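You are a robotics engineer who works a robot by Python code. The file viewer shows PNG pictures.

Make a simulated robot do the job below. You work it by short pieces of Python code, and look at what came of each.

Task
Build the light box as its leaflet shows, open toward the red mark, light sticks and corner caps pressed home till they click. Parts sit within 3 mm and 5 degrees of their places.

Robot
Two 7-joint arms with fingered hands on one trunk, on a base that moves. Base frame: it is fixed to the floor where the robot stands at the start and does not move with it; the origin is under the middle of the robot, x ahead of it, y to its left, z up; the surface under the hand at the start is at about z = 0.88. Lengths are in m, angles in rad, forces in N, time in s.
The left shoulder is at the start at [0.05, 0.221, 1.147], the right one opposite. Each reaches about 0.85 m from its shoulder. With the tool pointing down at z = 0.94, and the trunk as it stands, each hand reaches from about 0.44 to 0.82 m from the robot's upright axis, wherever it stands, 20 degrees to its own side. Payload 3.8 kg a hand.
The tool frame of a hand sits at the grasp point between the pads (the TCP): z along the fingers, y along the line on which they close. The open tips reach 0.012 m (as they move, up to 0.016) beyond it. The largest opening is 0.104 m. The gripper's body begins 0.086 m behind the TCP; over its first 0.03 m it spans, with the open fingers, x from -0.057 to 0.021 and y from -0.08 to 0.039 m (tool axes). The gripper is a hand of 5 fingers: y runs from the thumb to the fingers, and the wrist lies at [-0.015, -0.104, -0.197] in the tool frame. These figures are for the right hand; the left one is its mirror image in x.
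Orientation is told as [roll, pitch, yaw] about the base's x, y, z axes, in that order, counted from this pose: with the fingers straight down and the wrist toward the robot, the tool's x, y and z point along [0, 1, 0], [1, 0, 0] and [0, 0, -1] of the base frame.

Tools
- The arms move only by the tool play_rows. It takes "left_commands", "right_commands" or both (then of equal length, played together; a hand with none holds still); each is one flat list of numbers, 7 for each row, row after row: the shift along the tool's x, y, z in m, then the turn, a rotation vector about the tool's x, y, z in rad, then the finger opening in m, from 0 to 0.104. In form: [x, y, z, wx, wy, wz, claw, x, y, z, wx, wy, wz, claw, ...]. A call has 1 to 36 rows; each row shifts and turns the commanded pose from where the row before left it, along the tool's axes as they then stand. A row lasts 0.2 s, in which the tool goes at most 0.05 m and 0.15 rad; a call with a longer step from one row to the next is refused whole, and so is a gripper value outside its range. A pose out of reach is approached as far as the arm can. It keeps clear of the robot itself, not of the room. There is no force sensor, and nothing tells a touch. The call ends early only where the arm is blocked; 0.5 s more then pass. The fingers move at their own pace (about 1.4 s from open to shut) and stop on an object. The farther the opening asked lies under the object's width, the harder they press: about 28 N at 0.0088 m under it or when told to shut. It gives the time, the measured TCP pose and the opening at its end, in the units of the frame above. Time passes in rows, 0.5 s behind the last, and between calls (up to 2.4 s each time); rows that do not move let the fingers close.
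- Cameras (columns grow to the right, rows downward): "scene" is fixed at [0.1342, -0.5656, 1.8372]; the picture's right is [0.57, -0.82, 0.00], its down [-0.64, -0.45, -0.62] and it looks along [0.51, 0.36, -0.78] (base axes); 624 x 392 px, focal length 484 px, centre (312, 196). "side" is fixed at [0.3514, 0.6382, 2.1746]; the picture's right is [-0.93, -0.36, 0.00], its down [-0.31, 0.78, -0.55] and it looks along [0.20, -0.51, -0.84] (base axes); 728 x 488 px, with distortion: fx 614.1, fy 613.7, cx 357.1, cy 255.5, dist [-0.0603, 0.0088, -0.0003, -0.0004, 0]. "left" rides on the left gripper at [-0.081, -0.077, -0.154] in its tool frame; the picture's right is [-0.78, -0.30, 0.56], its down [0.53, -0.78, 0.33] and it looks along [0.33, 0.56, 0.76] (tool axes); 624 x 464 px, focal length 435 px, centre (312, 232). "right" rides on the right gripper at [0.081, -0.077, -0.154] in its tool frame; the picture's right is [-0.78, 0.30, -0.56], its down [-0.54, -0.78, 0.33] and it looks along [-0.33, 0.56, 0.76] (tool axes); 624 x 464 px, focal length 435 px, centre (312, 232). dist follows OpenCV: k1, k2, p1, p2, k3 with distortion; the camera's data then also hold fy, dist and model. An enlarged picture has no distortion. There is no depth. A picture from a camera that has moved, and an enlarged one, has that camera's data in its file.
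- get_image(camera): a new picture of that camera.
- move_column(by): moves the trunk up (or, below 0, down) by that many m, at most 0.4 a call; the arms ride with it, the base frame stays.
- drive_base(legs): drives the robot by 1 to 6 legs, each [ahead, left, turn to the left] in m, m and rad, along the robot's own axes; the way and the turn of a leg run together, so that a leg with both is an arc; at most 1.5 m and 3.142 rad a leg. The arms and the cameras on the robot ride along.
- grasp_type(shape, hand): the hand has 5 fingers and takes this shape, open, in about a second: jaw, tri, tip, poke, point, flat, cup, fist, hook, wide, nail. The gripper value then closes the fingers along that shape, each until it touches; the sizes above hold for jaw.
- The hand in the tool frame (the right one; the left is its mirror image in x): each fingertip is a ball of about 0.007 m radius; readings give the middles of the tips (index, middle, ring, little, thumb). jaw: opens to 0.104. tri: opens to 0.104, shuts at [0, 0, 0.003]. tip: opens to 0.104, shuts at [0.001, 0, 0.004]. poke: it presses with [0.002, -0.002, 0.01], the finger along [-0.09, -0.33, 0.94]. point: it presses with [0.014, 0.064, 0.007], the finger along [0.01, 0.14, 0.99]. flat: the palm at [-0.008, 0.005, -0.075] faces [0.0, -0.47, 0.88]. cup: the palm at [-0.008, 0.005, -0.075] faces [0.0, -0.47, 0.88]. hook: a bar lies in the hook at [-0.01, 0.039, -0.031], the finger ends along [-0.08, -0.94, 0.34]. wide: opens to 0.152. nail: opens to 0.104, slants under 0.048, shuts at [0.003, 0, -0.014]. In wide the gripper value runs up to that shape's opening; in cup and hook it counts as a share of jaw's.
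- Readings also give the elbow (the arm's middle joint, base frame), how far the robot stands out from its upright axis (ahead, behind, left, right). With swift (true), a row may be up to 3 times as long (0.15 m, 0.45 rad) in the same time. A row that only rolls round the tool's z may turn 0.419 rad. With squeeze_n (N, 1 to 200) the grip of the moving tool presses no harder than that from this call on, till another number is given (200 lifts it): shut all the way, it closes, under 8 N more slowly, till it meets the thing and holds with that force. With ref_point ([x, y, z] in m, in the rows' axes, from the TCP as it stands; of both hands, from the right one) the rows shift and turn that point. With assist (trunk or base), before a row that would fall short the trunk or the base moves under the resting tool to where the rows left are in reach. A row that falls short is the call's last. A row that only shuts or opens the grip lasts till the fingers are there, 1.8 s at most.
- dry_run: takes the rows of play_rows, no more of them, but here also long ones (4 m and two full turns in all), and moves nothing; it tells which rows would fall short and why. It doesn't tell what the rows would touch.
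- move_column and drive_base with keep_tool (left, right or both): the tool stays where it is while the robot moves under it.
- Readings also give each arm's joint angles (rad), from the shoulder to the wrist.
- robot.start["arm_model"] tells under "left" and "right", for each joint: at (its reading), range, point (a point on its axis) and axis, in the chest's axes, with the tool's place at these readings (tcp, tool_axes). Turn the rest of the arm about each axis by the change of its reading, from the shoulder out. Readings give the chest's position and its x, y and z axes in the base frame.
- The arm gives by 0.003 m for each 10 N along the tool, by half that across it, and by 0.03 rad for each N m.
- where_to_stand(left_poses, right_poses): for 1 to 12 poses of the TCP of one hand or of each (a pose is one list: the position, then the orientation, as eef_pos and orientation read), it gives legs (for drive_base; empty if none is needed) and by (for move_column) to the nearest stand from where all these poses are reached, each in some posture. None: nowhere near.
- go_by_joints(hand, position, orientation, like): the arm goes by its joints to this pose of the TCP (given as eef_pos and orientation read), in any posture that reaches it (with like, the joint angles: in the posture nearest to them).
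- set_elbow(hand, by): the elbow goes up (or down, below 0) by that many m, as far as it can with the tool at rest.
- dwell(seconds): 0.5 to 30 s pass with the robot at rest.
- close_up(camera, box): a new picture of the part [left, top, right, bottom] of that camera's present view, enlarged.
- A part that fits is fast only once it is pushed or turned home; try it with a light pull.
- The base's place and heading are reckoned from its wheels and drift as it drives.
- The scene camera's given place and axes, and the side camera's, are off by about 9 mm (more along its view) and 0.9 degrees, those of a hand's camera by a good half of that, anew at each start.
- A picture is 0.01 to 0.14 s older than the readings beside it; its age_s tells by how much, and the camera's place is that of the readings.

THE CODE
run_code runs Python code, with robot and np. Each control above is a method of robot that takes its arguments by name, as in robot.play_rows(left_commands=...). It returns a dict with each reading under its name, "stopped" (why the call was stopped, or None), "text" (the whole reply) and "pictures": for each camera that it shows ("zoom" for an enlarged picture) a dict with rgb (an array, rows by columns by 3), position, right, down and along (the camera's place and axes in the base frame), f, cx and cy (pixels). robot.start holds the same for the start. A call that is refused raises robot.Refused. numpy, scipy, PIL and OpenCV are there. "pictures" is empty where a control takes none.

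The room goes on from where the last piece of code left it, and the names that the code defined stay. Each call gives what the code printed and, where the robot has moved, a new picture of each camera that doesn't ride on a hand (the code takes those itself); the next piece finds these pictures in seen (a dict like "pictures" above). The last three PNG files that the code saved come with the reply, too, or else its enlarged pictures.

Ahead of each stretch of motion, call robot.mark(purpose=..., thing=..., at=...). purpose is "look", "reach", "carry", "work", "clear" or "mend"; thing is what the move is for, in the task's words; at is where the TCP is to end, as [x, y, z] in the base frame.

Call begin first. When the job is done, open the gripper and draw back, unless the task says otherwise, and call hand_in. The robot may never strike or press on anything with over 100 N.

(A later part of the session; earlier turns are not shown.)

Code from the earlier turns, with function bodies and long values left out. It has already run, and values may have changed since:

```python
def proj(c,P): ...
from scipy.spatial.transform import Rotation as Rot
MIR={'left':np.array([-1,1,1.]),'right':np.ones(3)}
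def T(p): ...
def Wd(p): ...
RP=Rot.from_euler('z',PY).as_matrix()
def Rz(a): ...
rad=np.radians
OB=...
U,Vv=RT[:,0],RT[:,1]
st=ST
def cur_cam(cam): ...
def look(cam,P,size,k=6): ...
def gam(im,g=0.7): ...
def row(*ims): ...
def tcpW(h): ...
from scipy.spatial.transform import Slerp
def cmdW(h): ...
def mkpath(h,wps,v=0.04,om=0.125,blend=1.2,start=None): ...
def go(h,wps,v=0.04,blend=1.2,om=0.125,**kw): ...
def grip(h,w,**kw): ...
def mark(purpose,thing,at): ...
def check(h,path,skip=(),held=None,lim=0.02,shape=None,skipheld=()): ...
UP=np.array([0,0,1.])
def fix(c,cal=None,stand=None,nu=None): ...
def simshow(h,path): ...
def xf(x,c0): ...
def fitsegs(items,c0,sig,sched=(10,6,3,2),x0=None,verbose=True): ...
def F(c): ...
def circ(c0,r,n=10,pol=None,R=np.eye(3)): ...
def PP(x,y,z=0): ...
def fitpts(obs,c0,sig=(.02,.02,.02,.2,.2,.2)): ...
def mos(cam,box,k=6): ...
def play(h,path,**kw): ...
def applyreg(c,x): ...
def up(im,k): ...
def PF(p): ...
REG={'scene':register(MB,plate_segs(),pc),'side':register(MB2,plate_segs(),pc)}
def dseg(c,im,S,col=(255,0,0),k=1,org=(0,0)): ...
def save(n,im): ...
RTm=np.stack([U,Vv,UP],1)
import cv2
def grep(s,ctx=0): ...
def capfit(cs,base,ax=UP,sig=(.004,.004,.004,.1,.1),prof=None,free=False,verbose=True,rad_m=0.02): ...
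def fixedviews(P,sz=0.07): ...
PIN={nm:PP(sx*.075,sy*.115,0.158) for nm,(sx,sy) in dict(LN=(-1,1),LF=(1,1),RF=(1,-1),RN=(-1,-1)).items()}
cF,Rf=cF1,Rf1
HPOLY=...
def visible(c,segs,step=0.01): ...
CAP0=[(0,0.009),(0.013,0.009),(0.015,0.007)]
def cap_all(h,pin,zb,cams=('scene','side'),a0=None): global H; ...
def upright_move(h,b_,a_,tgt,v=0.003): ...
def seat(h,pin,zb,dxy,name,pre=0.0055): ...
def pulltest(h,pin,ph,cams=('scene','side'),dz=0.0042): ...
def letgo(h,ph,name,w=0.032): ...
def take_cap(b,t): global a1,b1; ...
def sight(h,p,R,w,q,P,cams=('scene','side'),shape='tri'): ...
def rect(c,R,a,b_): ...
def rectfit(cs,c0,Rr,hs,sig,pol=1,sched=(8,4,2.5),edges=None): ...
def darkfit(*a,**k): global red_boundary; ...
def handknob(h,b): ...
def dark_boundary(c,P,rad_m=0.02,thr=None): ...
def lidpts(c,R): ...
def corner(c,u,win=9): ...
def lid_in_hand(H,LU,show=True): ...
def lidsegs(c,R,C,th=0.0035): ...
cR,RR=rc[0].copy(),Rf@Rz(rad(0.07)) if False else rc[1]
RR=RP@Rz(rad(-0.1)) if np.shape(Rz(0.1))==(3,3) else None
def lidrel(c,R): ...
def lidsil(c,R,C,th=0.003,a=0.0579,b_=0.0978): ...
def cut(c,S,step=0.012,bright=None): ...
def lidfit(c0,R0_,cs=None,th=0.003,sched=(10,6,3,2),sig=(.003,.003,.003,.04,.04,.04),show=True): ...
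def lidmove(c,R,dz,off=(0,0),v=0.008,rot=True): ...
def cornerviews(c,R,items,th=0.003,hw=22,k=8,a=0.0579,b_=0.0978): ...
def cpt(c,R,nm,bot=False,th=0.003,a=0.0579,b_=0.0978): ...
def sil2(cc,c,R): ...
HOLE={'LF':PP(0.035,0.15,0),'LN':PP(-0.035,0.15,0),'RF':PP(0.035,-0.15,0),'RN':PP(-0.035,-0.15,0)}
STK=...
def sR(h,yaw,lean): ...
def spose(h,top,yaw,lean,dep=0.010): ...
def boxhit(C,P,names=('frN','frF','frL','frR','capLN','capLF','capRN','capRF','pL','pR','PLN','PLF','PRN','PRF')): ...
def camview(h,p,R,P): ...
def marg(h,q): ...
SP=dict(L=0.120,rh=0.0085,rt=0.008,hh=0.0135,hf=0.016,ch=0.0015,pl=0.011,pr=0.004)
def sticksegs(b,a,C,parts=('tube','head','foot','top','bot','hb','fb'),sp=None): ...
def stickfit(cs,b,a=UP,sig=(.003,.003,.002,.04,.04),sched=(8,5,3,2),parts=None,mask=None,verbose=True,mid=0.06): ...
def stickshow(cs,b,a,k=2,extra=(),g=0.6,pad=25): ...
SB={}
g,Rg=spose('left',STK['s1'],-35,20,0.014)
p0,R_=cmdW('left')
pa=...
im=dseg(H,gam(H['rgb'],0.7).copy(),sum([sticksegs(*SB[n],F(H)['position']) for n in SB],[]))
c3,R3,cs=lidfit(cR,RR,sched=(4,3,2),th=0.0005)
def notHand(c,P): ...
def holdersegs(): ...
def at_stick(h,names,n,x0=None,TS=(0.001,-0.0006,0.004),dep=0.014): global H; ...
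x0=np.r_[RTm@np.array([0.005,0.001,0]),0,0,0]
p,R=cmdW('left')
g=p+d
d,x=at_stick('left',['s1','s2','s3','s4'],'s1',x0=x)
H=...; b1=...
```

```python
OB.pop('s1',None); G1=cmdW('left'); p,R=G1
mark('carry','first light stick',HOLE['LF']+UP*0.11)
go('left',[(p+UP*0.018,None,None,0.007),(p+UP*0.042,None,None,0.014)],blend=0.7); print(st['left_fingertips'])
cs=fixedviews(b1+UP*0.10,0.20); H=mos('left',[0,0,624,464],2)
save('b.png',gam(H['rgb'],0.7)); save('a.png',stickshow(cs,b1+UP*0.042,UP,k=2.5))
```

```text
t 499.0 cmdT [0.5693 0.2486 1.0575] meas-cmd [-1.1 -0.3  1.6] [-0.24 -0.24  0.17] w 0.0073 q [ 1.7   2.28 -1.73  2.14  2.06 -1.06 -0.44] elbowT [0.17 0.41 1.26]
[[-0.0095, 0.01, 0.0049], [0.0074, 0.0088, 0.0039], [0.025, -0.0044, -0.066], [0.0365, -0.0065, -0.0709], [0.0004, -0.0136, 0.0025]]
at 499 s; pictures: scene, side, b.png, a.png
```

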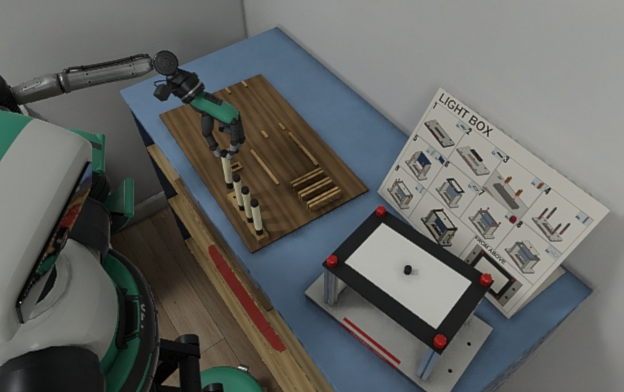

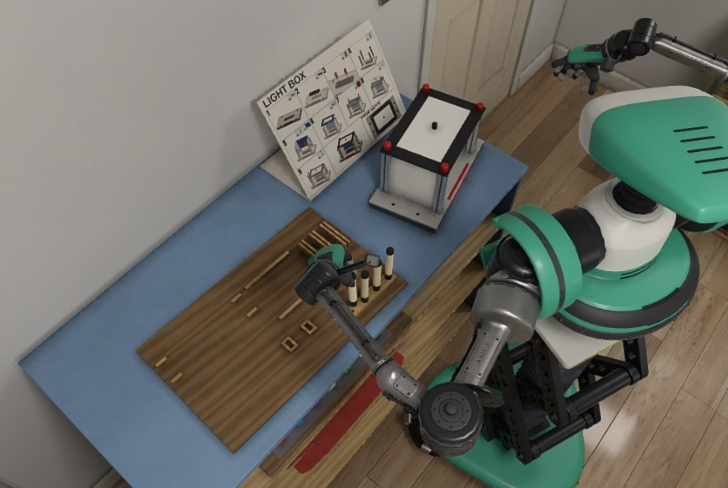

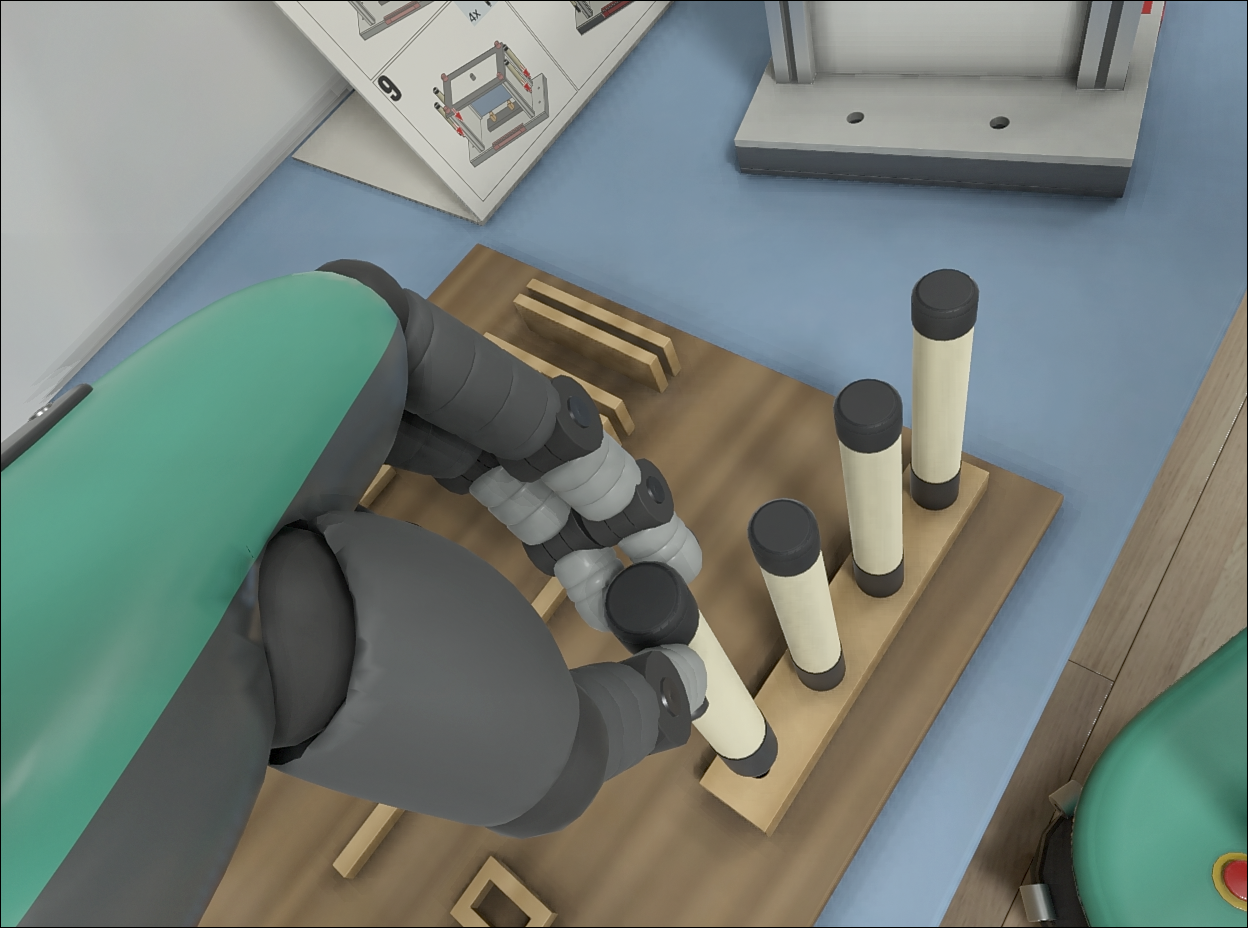

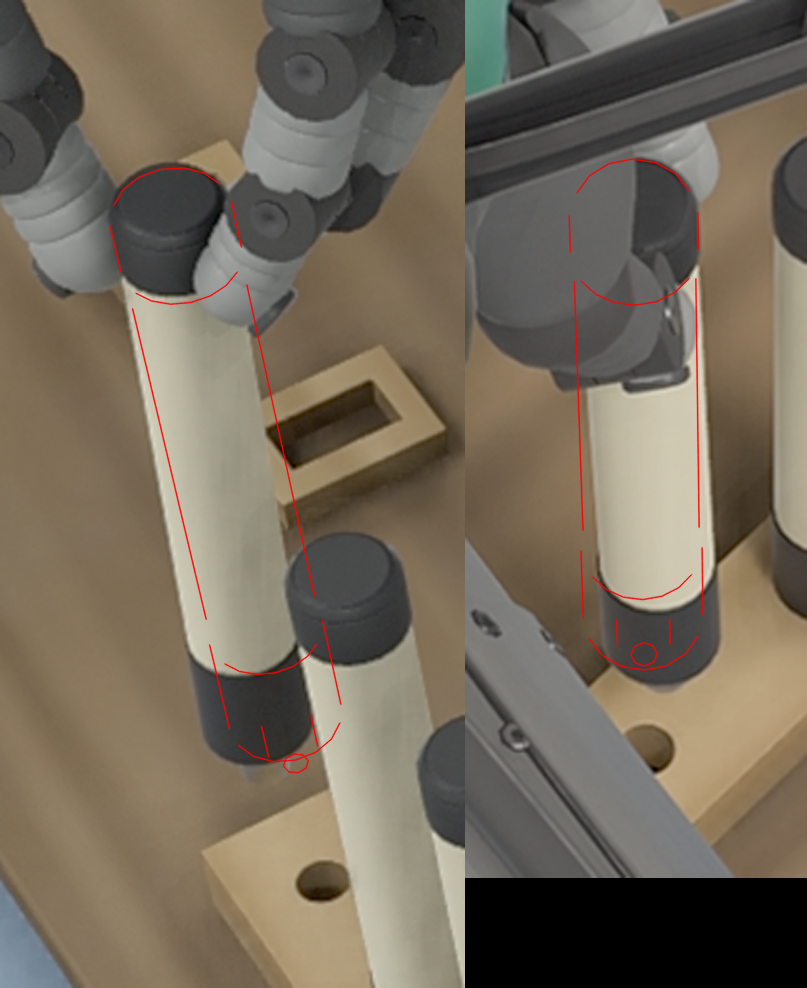

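```python
H=mos('left',[0,0,624,464],3); C=fix(H)['position']
S=sum([sticksegs(*SB[k],C) for k in('s2','s3','s4')],[])
def register2(c,segs,c0,x0,sig=(.005,.005,.004,.008,.008,.008),sched=(10,6,4,3)):
    c.pop('_f',None); x=fitsegs([(c,segs)],c0,sig,sched,x0=x0); f=fix(c); Ri=Rot.from_rotvec(x[3:]).as_matrix().T
    f['position']=c0+Ri@(f['position']-c0-x[:3])
    for a in('right','down','along'): f[a]=Ri@f[a]
    c['_f']=f; return x
xr=register2(H,S,STK['s1'],x)
b0=b1+UP*0.0435-U*0.0045; a0=UP+U*0.035; a0/=np.linalg.norm(a0)
PS=[('tube','head','foot','top','bot','hb','fb'),('tube','foot','bot','fb'),('tube','head','foot','top','bot','fb')]
b2,a2=stickfit(cs+[H],b0,a0,sched=(8,5,3,2),parts=PS); print(T(b2),T(b2+a2*0.12),np.degrees(RTm.T@a2)[:2])
b3,a3=stickfit([H],b0,a0,sig=(.003,.003,.0005,.04,.04),sched=(8,5,3,2),parts=PS[2:]); print('hand only',T(b3),T(b3+a3*0.12),np.degrees(RTm.T@a3)[:2])
save('a.png',row(stickshow(cs,b2,a2,k=2.5),stickshow([H],b2,a2,k=1.3)))
L=[]
for cam in('scene','side'):
    c=look(cam,b2-a2*0.004,0.04); applyreg(c,REG[cam]); im=up(gam(c['rgb'],0.5),5).copy(); L.append(im.copy())
    dseg(c,im,circ(b2-a2*0.011,0.002,12)+circ(b2-a2*0.008,0.004,12)+circ(b2,0.009,24),(255,0,0),5); L.append(im)
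save('b.png',row(*L))
```

```text
fit [ 5.19  1.16 -0.05] [ 0.16 -0.07 -0.32] sd [0.09 0.11 0.18 0.05 0.04 0.05] [(424, 0.48)]
fit [ 0.  0. -0.] [-0.  0. -0.] sd [0.05 0.05 0.12 0.06 0.06 0.01] [(104, 0.14), (66, 0.45), (126, 0.54)]
[0.559  0.2454 0.9484] [0.5634 0.2449 1.0683] [ 2.1222 -0.2275]
fit [ 0.13 -0.14 -0.54] [ 0.06  0.07 -0.  ] sd [0.12 0.12 0.42 0.08 0.08 0.01] [(126, 0.38)]
hand only [0.5592 0.2454 0.9475] [0.5638 0.2447 1.0674] [ 2.2145 -0.3038]
scaled
at 499 s; pictures: a.png, b.png
```

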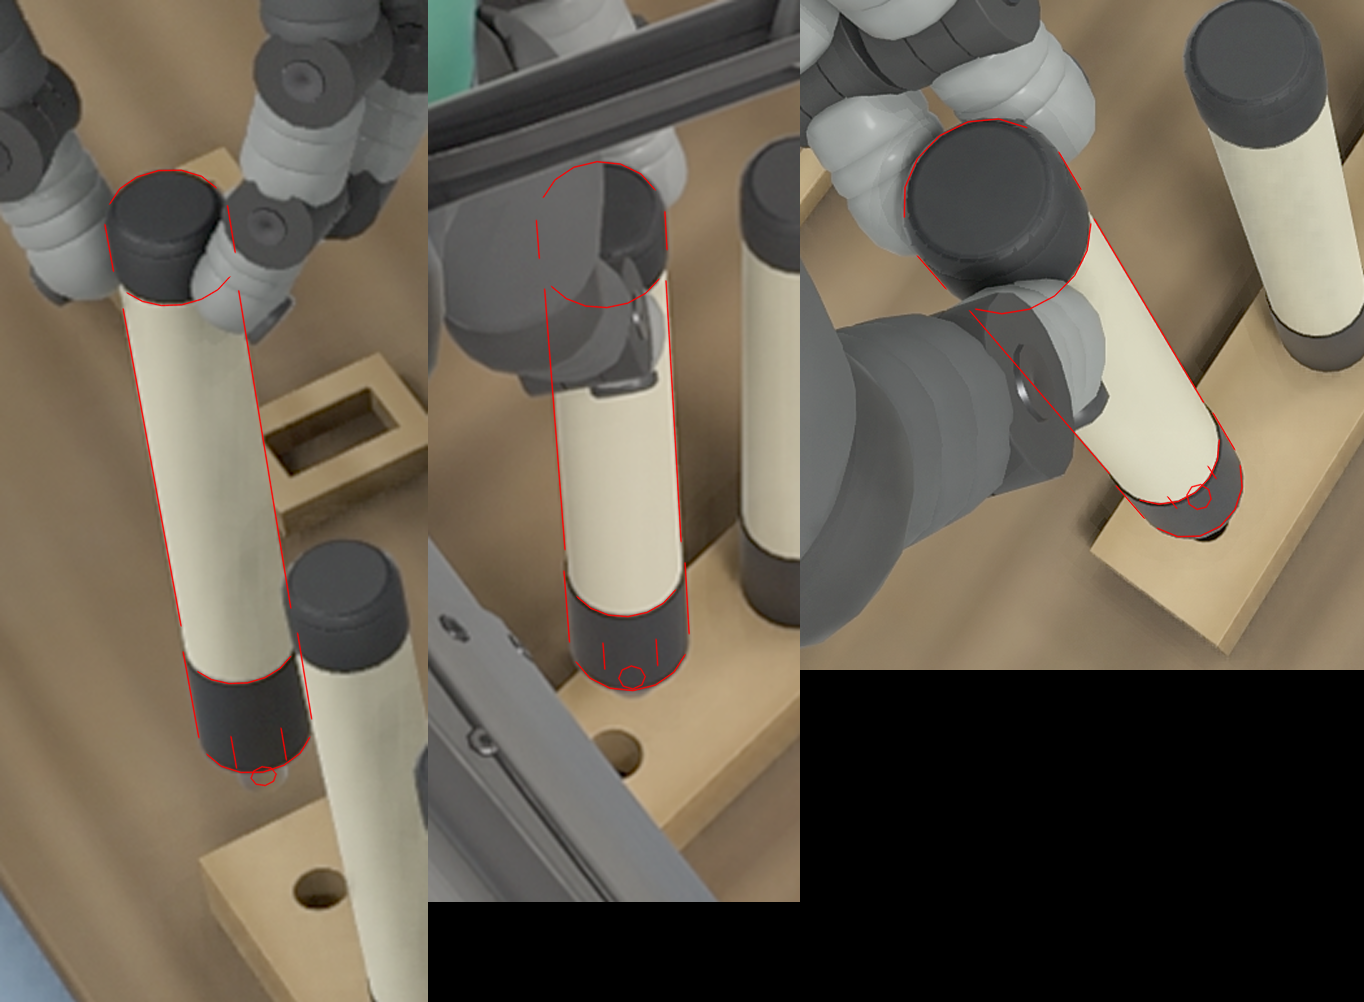

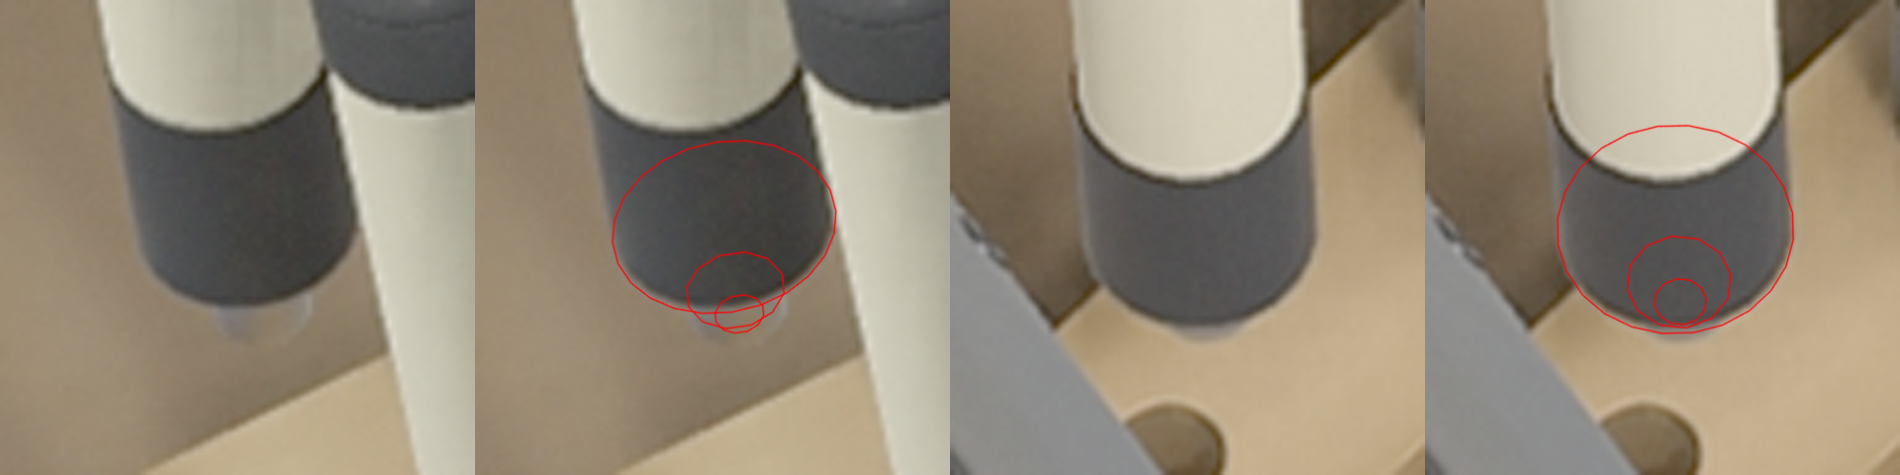

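```python
SP['pl']=0.012
def stickpath(h,b,a,hole,yawP,via,hz=0.022,off=(0,0),v=0.04):
    p,R=cmdW(h); bl=R.T@(b-p); al=R.T@a
    M=Rot.align_vectors([UP],[a])[0].as_matrix(); R1=M@R; y=RTm.T@R1[:,1]; Rp=Rz(rad(yawP)-np.arctan2(y[1],y[0]))@R1
    pe=hole+UP*hz+RP@np.r_[off,0]/1000-Rp@bl; S=lambda t:Slerp([0,1],Rot.from_matrix([R,Rp]))(t).as_matrix(); out=RP[:,1]*(1 if PF(hole)[1]>0 else -1)
    wps=[(Wd(w_),S(t),None) for w_,t in via]+[(pe+out*0.03+UP*0.012,Rp,None),(pe,Rp,None,0.012)]
    held=np.array([np.r_[bl+al*s,0.009 if s>=0 else 0.004] for s in np.r_[-0.009,np.linspace(0.005,0.115,12)]])
    return mkpath(h,wps,v=v,blend=1.4),bl,al,held
pa,bl,al,held=stickpath('left',b2,a2,HOLE['LF'],6,[([0.625,0.235,1.072],0.15),([0.665,0.09,1.072],0.7)],off=(-4,4))
check('left',pa,held=held,lim=0.03); simshow('left',pa); print(T(pa[-1][0]))
```

```text
14 rows; near: {'held-s2': (20.9, 1), 'held-plate': (9.0, 13), 'frL': (18.8, 13), 'frF': (18.9, 13), 'PLF': (23.0, 13), 'held-frL': (20.2, 13), 'capLF': (24.4, 13), 'pL': (27.3, 13), 'held-frF': (27.2, 13), 'held-pL': (28.0, 13)}
sim: err 0.0001 arm near {} end q [ 1.47  1.21 -1.62  2.24  0.72 -1.18  1.78] margins [1.27 0.3  0.84 0.15 0.81 0.83 1.22] elbow end [0.489 0.337 1.256]
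[ 0.6955 -0.0443  1.0395]
at 499 s; pictures: none, as the robot has not moved
```

```python
play('left',pa); print(st['left_fingertips'])
H=mos('left',[0,0,624,464],3)
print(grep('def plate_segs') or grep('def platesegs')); print(OB['plate'][2], PF(OB['plate'][0]))
p,R=cmdW('left'); be=p+R@bl+RP@np.array([0.004,-0.003,0.001]); ae=R@al
im=dseg(H,gam(H['rgb'],0.7).copy(),sticksegs(be,ae,fix(H)['position'])); dseg(H,im,circ(HOLE['LF'],0.0047,12)+circ(HOLE['LN'],0.0047,12),(0,255,0))
save('b.png',cv2.resize(im,None,fx=0.75,fy=0.75,interpolation=cv2.INTER_AREA))
```

```text
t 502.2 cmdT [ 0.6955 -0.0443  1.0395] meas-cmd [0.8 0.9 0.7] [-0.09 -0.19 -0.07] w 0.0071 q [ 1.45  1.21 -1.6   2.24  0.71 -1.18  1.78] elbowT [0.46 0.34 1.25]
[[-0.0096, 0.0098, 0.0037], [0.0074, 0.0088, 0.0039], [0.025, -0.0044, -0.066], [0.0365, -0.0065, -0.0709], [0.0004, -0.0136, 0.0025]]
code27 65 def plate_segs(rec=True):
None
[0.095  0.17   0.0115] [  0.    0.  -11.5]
at 502 s; pictures: scene, side, b.png
```

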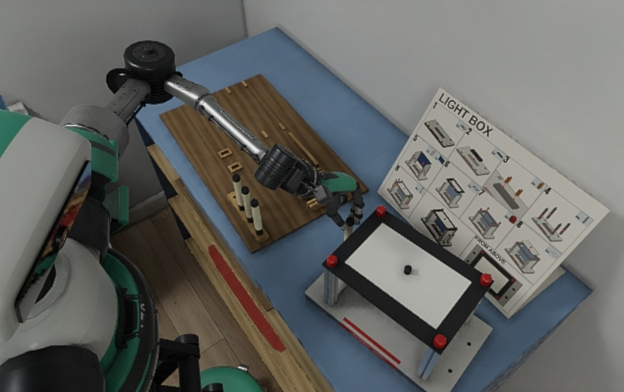

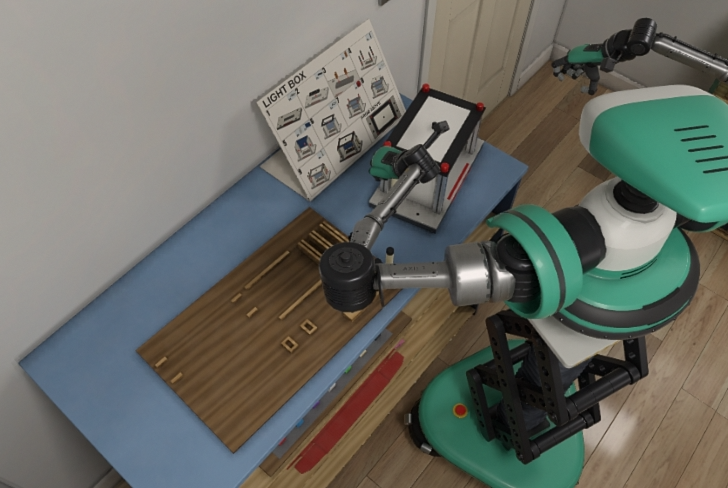

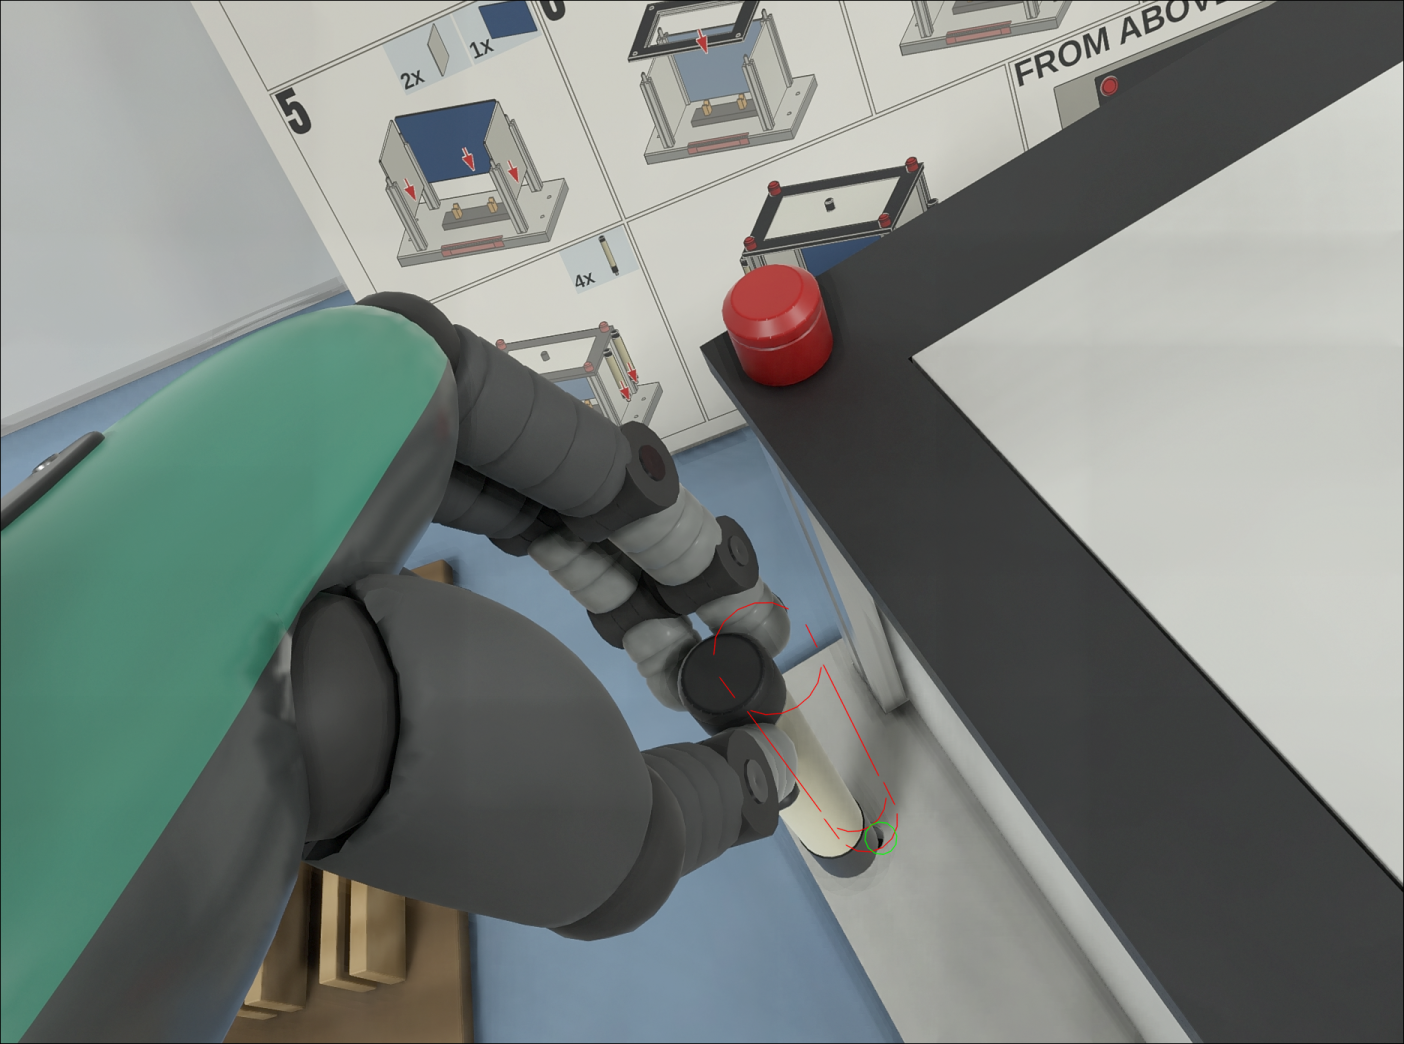

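```python
def boxedges(h,C,hn):
    s=1 if hn[0]=='L' else -1; P_=lambda x,y,z:cF+Rf@np.array([x,y,z]); cam=(C-cF)@Rf; S=[]
    zz=-.008 if cam[1]*s>.1277 else 0
    S.append((P_(-.086,s*.1277,zz),P_(.086,s*.1277,zz),(cF,-1)))
    S.append((P_(.0877,s*.10,0),P_(.0877,-s*.12,0),(cF,-1)))
    lc_=c3; Ls=rect(c3,R3,.0578,.0977); S+=[(Ls[0][0],Ls[0][1],(c3,1)),(*Ls[3 if s>0 else 1],(c3,1))]
    S.append((PP(-.094,s*.17,0),PP(.094,s*.17,0),(PP(0,0,0),1)))
    S.append((PP(.095,s*.168,0),PP(.095,s*.132,0),(PP(0,0,0),1)))
    return S
def vis2(c,S,step=0.01):
    out=[]
    for s in S: out+=[(a,b_,s[2]) for a,b_ in visible(c,[s],step)]
    return out
def hand_stick(h,hn,bt,at,x0=None,sched=(14,8,5,3),show=True,parts=('tube','head','foot','top','bot','fb')):
    """bt, at: the stick in the tool frame as the hand camera saw it last"""
    global H
    H=mos(h,[0,0,624,464],3); f0=fix(H); p,R=tcpW(h); hole=HOLE[hn]
    b,a=stickfit([H],p+R@bt,R@at,sig=(.002,.002,.001,.04,.04),sched=(10,6,3,2),parts=[parts]); bt,at=R.T@(b-p),R.T@a
    S=vis2(H,boxedges(h,f0['position'],hn)); x=register2(H,S,hole,np.zeros(6) if x0 is None else x0,sig=(.004,.004,.004,.005,.005,.005),sched=sched)
    Ri=Rot.from_rotvec(x[3:]).as_matrix().T; b=hole+Ri@(b-hole-x[:3]); a=Ri@a
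    print('foot',(RP.T@(b-hole)*1000).round(2),'pin tip',(RP.T@(b-a*0.012-hole)*1000).round(2),'tilt',np.degrees(RP.T@a)[:2].round(2))
    if show:
        im=gam(H['rgb'],0.7).copy(); dseg(H,im,sticksegs(b,a,F(H)['position'],('tube','head','foot','top','bot','fb','pin'))); dseg(H,im,S+circ(hole,0.0047,16),(0,255,0))
        u=proj(F(H),hole)[0].astype(int); z=cv2.resize(im[max(0,u[1]-130):u[1]+100,u[0]-130:u[0]+100],None,fx=3,fy=3,interpolation=cv2.INTER_CUBIC)
        save('a.png',row(cv2.resize(im,None,fx=0.55,fy=0.55,interpolation=cv2.INTER_AREA),z))
    return b,a,bt,at,x
bt=np.array([0.0,-0.001,0.004])+al*(-0.106); at=al.copy()
b,a,bt,at,xh=hand_stick('left','LF',bt,at)
cs=fixedviews(b+UP*0.06,0.2); save('b.png',stickshow(cs,b,a,k=2.5,extra=circ(HOLE['LF'],0.0047,16)))
```

```text
fit [ 0.4  -0.03 -1.03] [-0.03  0.2  -0.  ] sd [0.26 0.05 0.63 0.06 0.13 0.01] [(125, 0.61)]
fit [0.46 2.74 0.99] [ 0.39  0.21 -0.22] sd [1.05 0.07 0.61 0.03 0.24 0.04] [(483, 0.06)]
foot [-2.12  6.81 17.87] pin tip [-2.33  6.75  5.88] tilt [1.01 0.29]
at 502 s; pictures: a.png, b.png
```

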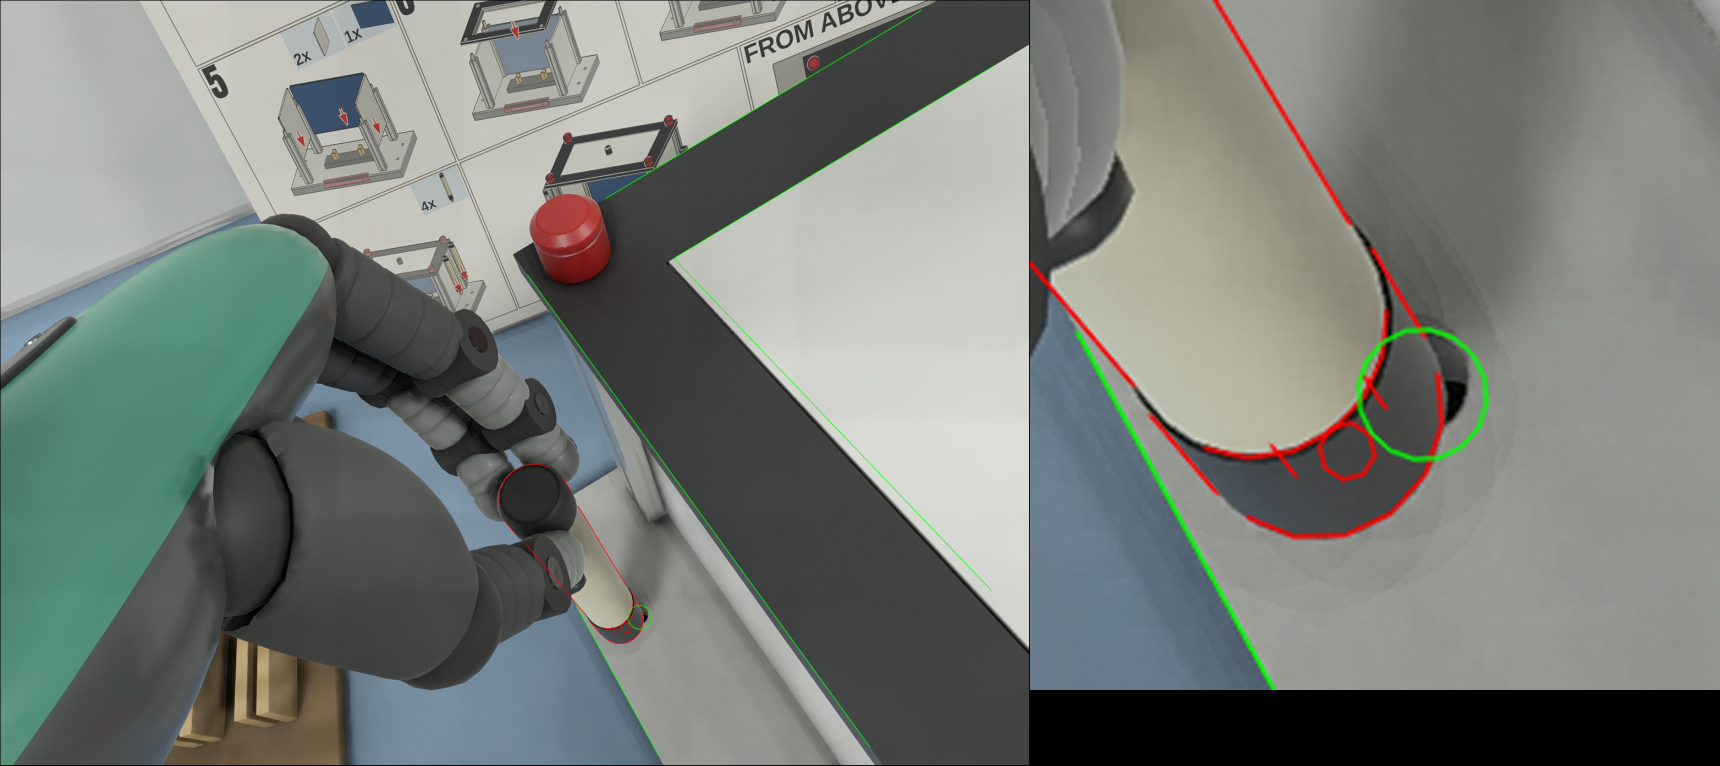

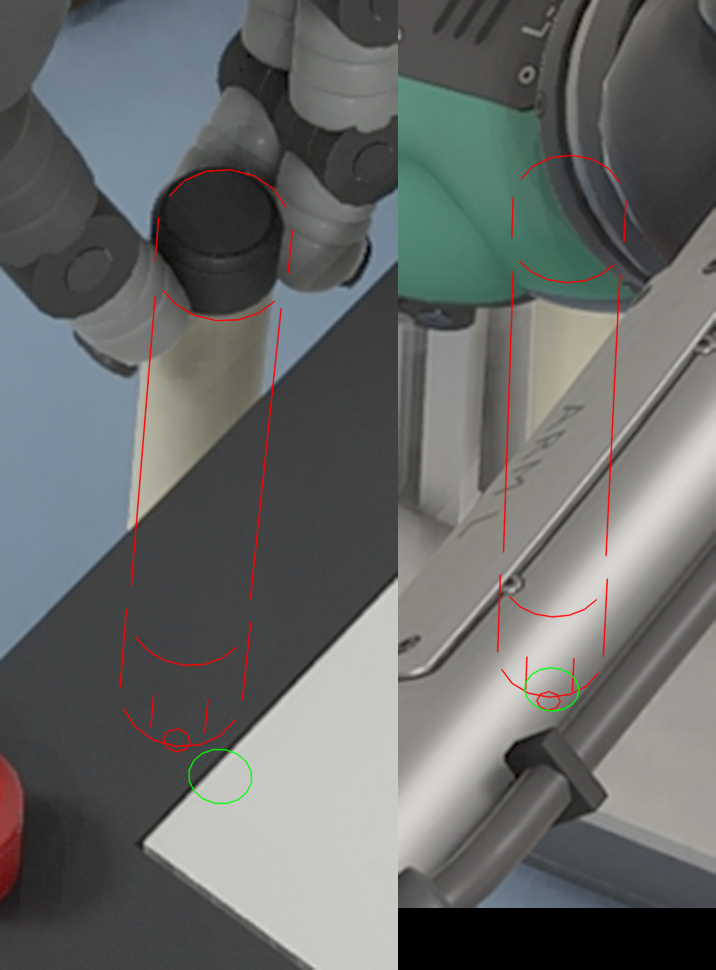

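```python
def boxedges(h,C,hn):
    s=1 if hn[0]=='L' else -1; P_=lambda x,y,z:cF+Rf@np.array([x,y,z]); cam=(C-cF)@Rf; S=[]
    zz=-.008 if cam[1]*s>.1277 else 0
    S.append((P_(-.086,s*.1277,zz),P_(.086,s*.1277,zz),None))
    S.append((P_(.0877,s*.10,0),P_(.0877,-s*.12,0),(cF,-1)))
    Ls=rect(c3,R3,.0576,.0976); S+=[(Ls[0][0],Ls[0][1],(c3,1)),(*Ls[3 if s>0 else 1],(c3,1))]
    S.append((PP(-.094,s*.17,0),PP(.094,s*.17,0),None))
    S.append((PP(.0945,s*.168,0),PP(.0945,s*.132,0),None))
    return S
H.pop('_f',None)
x=fitpts([(H,cF+Rf@np.array([.0877,.1277,0]),np.array([701,346])/0.75),(H,cpt(c3,R3,'FL',a=.0576,b_=.0976),np.array([912,358])/0.75)],HOLE['LF'],sig=(.003,.003,.003,.003,.003,.003)); print(x)
S=vis2(H,boxedges('left',fix(H)['position'],'LF'),0.006); xh=register2(H,S,HOLE['LF'],x,sig=(.004,.004,.004,.005,.005,.005),sched=(8,5,3,2))
im=gam(H['rgb'],0.7).copy(); dseg(H,im,S+circ(HOLE['LF'],0.0047,16)+circ(PIN['LF']+UP*0.015,0.0065,24),(0,255,0)); save('a.png',cv2.resize(im,None,fx=0.8,fy=0.8,interpolation=cv2.INTER_AREA))
b_,a_,_=capfit([H],PIN['LF'],sig=(.004,.004,.0001,.001,.001),verbose=False,prof=CAP0); print((RP.T@(b_-PIN['LF'])*1000).round(2))
```

```text
res [-0.3  1.8  0.3 -1.6] sd [0.74 0.51 0.7  0.17 0.16 0.16]
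[ 0.0035  0.0022 -0.0022  0.0015 -0.0015 -0.0036]
fit [ 4.95  2.56 -2.35] [ 0.2  -0.56 -0.17] sd [0.12 0.05 0.08 0.02 0.05 0.02] [(619, 0.18)]
[ 0.69 -0.45  0.01]
at 502 s; pictures: a.png
```

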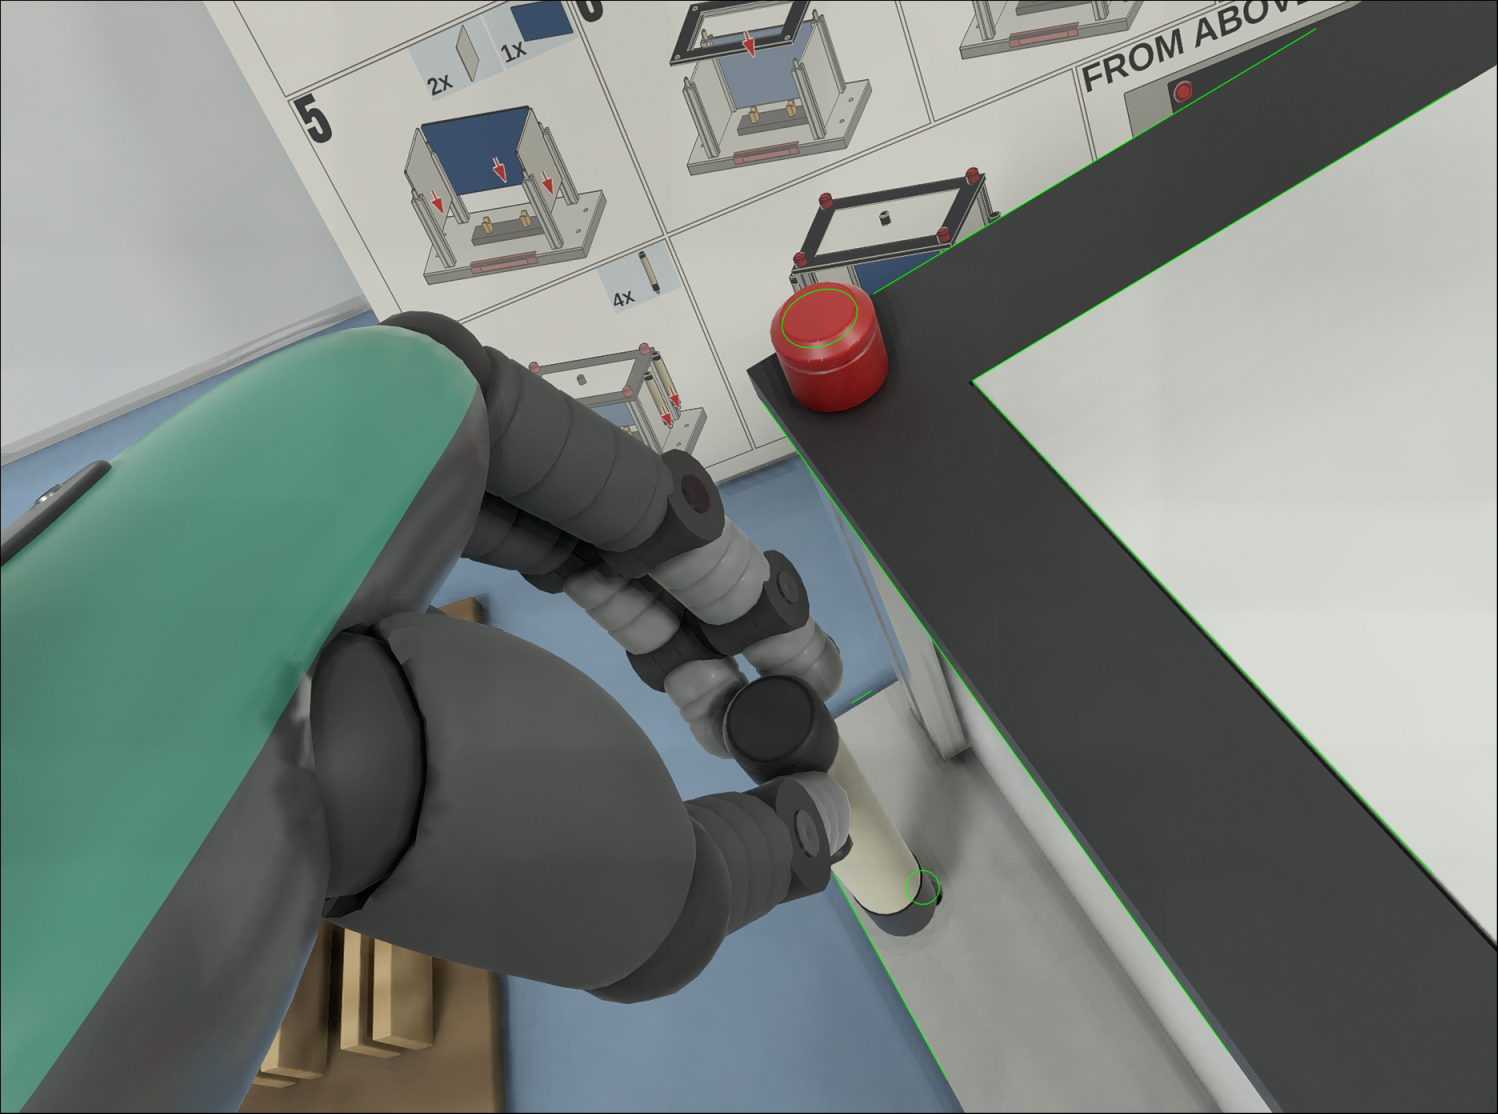

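```python
Z=look('left',HOLE['LF']+RP[:,0]*0.02,0.13,6); 
def copyreg(H,Z):
    f=fix(Z); fh=F(H); f0=fix(H); M=np.c_[fh['right'],fh['down'],fh['along']]@np.c_[f0['right'],f0['down'],f0['along']].T
    f['position']=fh['position']
    for a_ in('right','down','along'): f[a_]=M@f[a_]
    Z['_f']=f
copyreg(H,Z); im=gam(Z['rgb'],0.6).copy(); im0=im.copy()
dseg(Z,im,circ(HOLE['LF'],0.0047,24)+[(PP(.0945,.17),PP(.0945,.12)),(PP(.0945,.17),PP(-.09,.17))],(0,255,0)); save('a.png',row(im0,im))
```

```text
scaled
at 502 s; pictures: a.png
```

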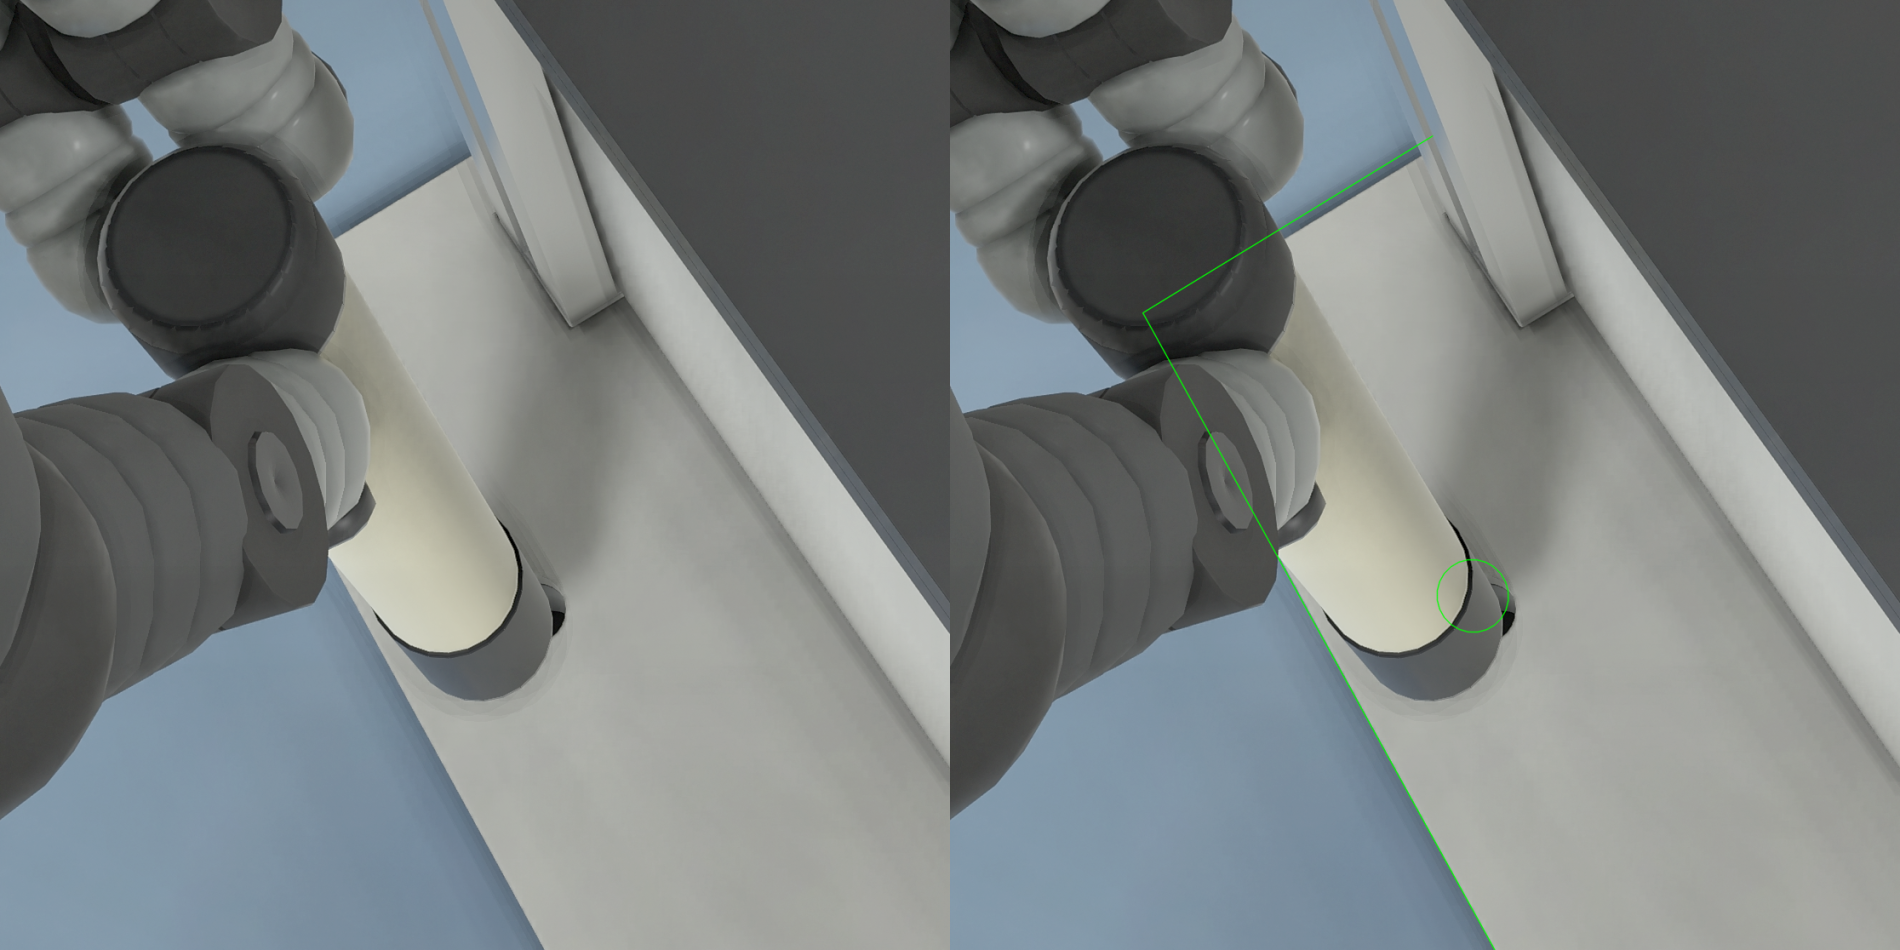

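```python
def hand_stick(h,hn,bt,at,x0,sched=(8,5,3,2),far=(.144,.128),extra=(),show=True,parts=('tube','head','foot','top','bot','fb'),sz=0.0003):
    global H
    H=mos(h,[0,0,624,464],3); f0=fix(H); p,R=tcpW(h); hole=HOLE[hn]; s=1 if hn[0]=='L' else -1
    b,a=stickfit([H],p+R@bt,R@at,sig=(.002,.002,sz,.04,.04),sched=(10,6,3,2),parts=[parts],verbose=False); bt,at=R.T@(b-p),R.T@a
    E=boxedges(h,f0['position'],hn); S=vis2(H,E[:4],0.012)[::2]+vis2(H,E[4:5],0.006)*2
    if far: S+=[(PP(.0945,s*far[0]),PP(.0945,s*far[1]),(hole,1))]*12
    S+=list(extra)
    x=register2(H,S,hole,x0,sig=(.004,.004,.004,.005,.005,.005),sched=sched)
    Ri=Rot.from_rotvec(x[3:]).as_matrix().T; b=hole+Ri@(b-hole-x[:3]); a=Ri@a
    print('foot',(RP.T@(b-hole)*1000).round(2),'pin tip',(RP.T@(b-a*0.012-hole)*1000).round(2),'tilt',np.degrees(RP.T@a)[:2].round(2),'in tool',(bt*1000).round(1))
    if show:
        im=gam(H['rgb'],0.7).copy(); dseg(H,im,sticksegs(b,a,F(H)['position'],('tube','head','foot','top','bot','fb','pin'))); dseg(H,im,S+circ(hole,0.0047,16),(0,255,0))
        u=proj(F(H),hole)[0].astype(int); z=cv2.resize(im[max(0,u[1]-130):u[1]+100,u[0]-130:u[0]+100],None,fx=3,fy=3,interpolation=cv2.INTER_CUBIC)
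        save('a.png',row(cv2.resize(im,None,fx=0.55,fy=0.55,interpolation=cv2.INTER_AREA),z))
    return b,a,bt,at,x
x0=xh.copy(); x0[:3]-=RP[:,0]*0.002; x0[3:]+=RP[:,1]*0.002/0.158
b,a,bt,at,xh=hand_stick('left','LF',bt,at,x0)
c=look('scene',b+UP*0.09,0.1); applyreg(c,REG['scene'])
b4,a4=stickfit([c,H],b,a,parts=[('top','hb','head','tube'),('tube','head','foot','top','bot','fb')],mask=lambda c,P:c['cam']!='scene' or PF(P)[2]>80,sched=(5,3,2)); print((RP.T@(b4-HOLE['LF'])*1000).round(2),np.degrees(RP.T@a4)[:2])
save('b.png',stickshow([c],b4,a4,k=3))
```

```text
fit [ 3.69  2.63 -2.51] [ 0.25  0.07 -0.27] sd [0.09 0.03 0.15 0.02 0.03 0.03] [(540, 0.13)]
foot [-5.26  6.54 21.22] pin tip [-5.51  6.51  9.23] tilt [1.19 0.16] in tool [ 35.6  -5.9 106.9]
fit [-0.02  0.    0.04] [ 0.   -0.01 -0.  ] sd [0.19 0.04 0.45 0.06 0.11 0.01] [(42, 0.89), (124, 0.68)]
[-5.33  6.52 21.59] [1.1437 0.1745]
at 502 s; pictures: a.png, b.png
```

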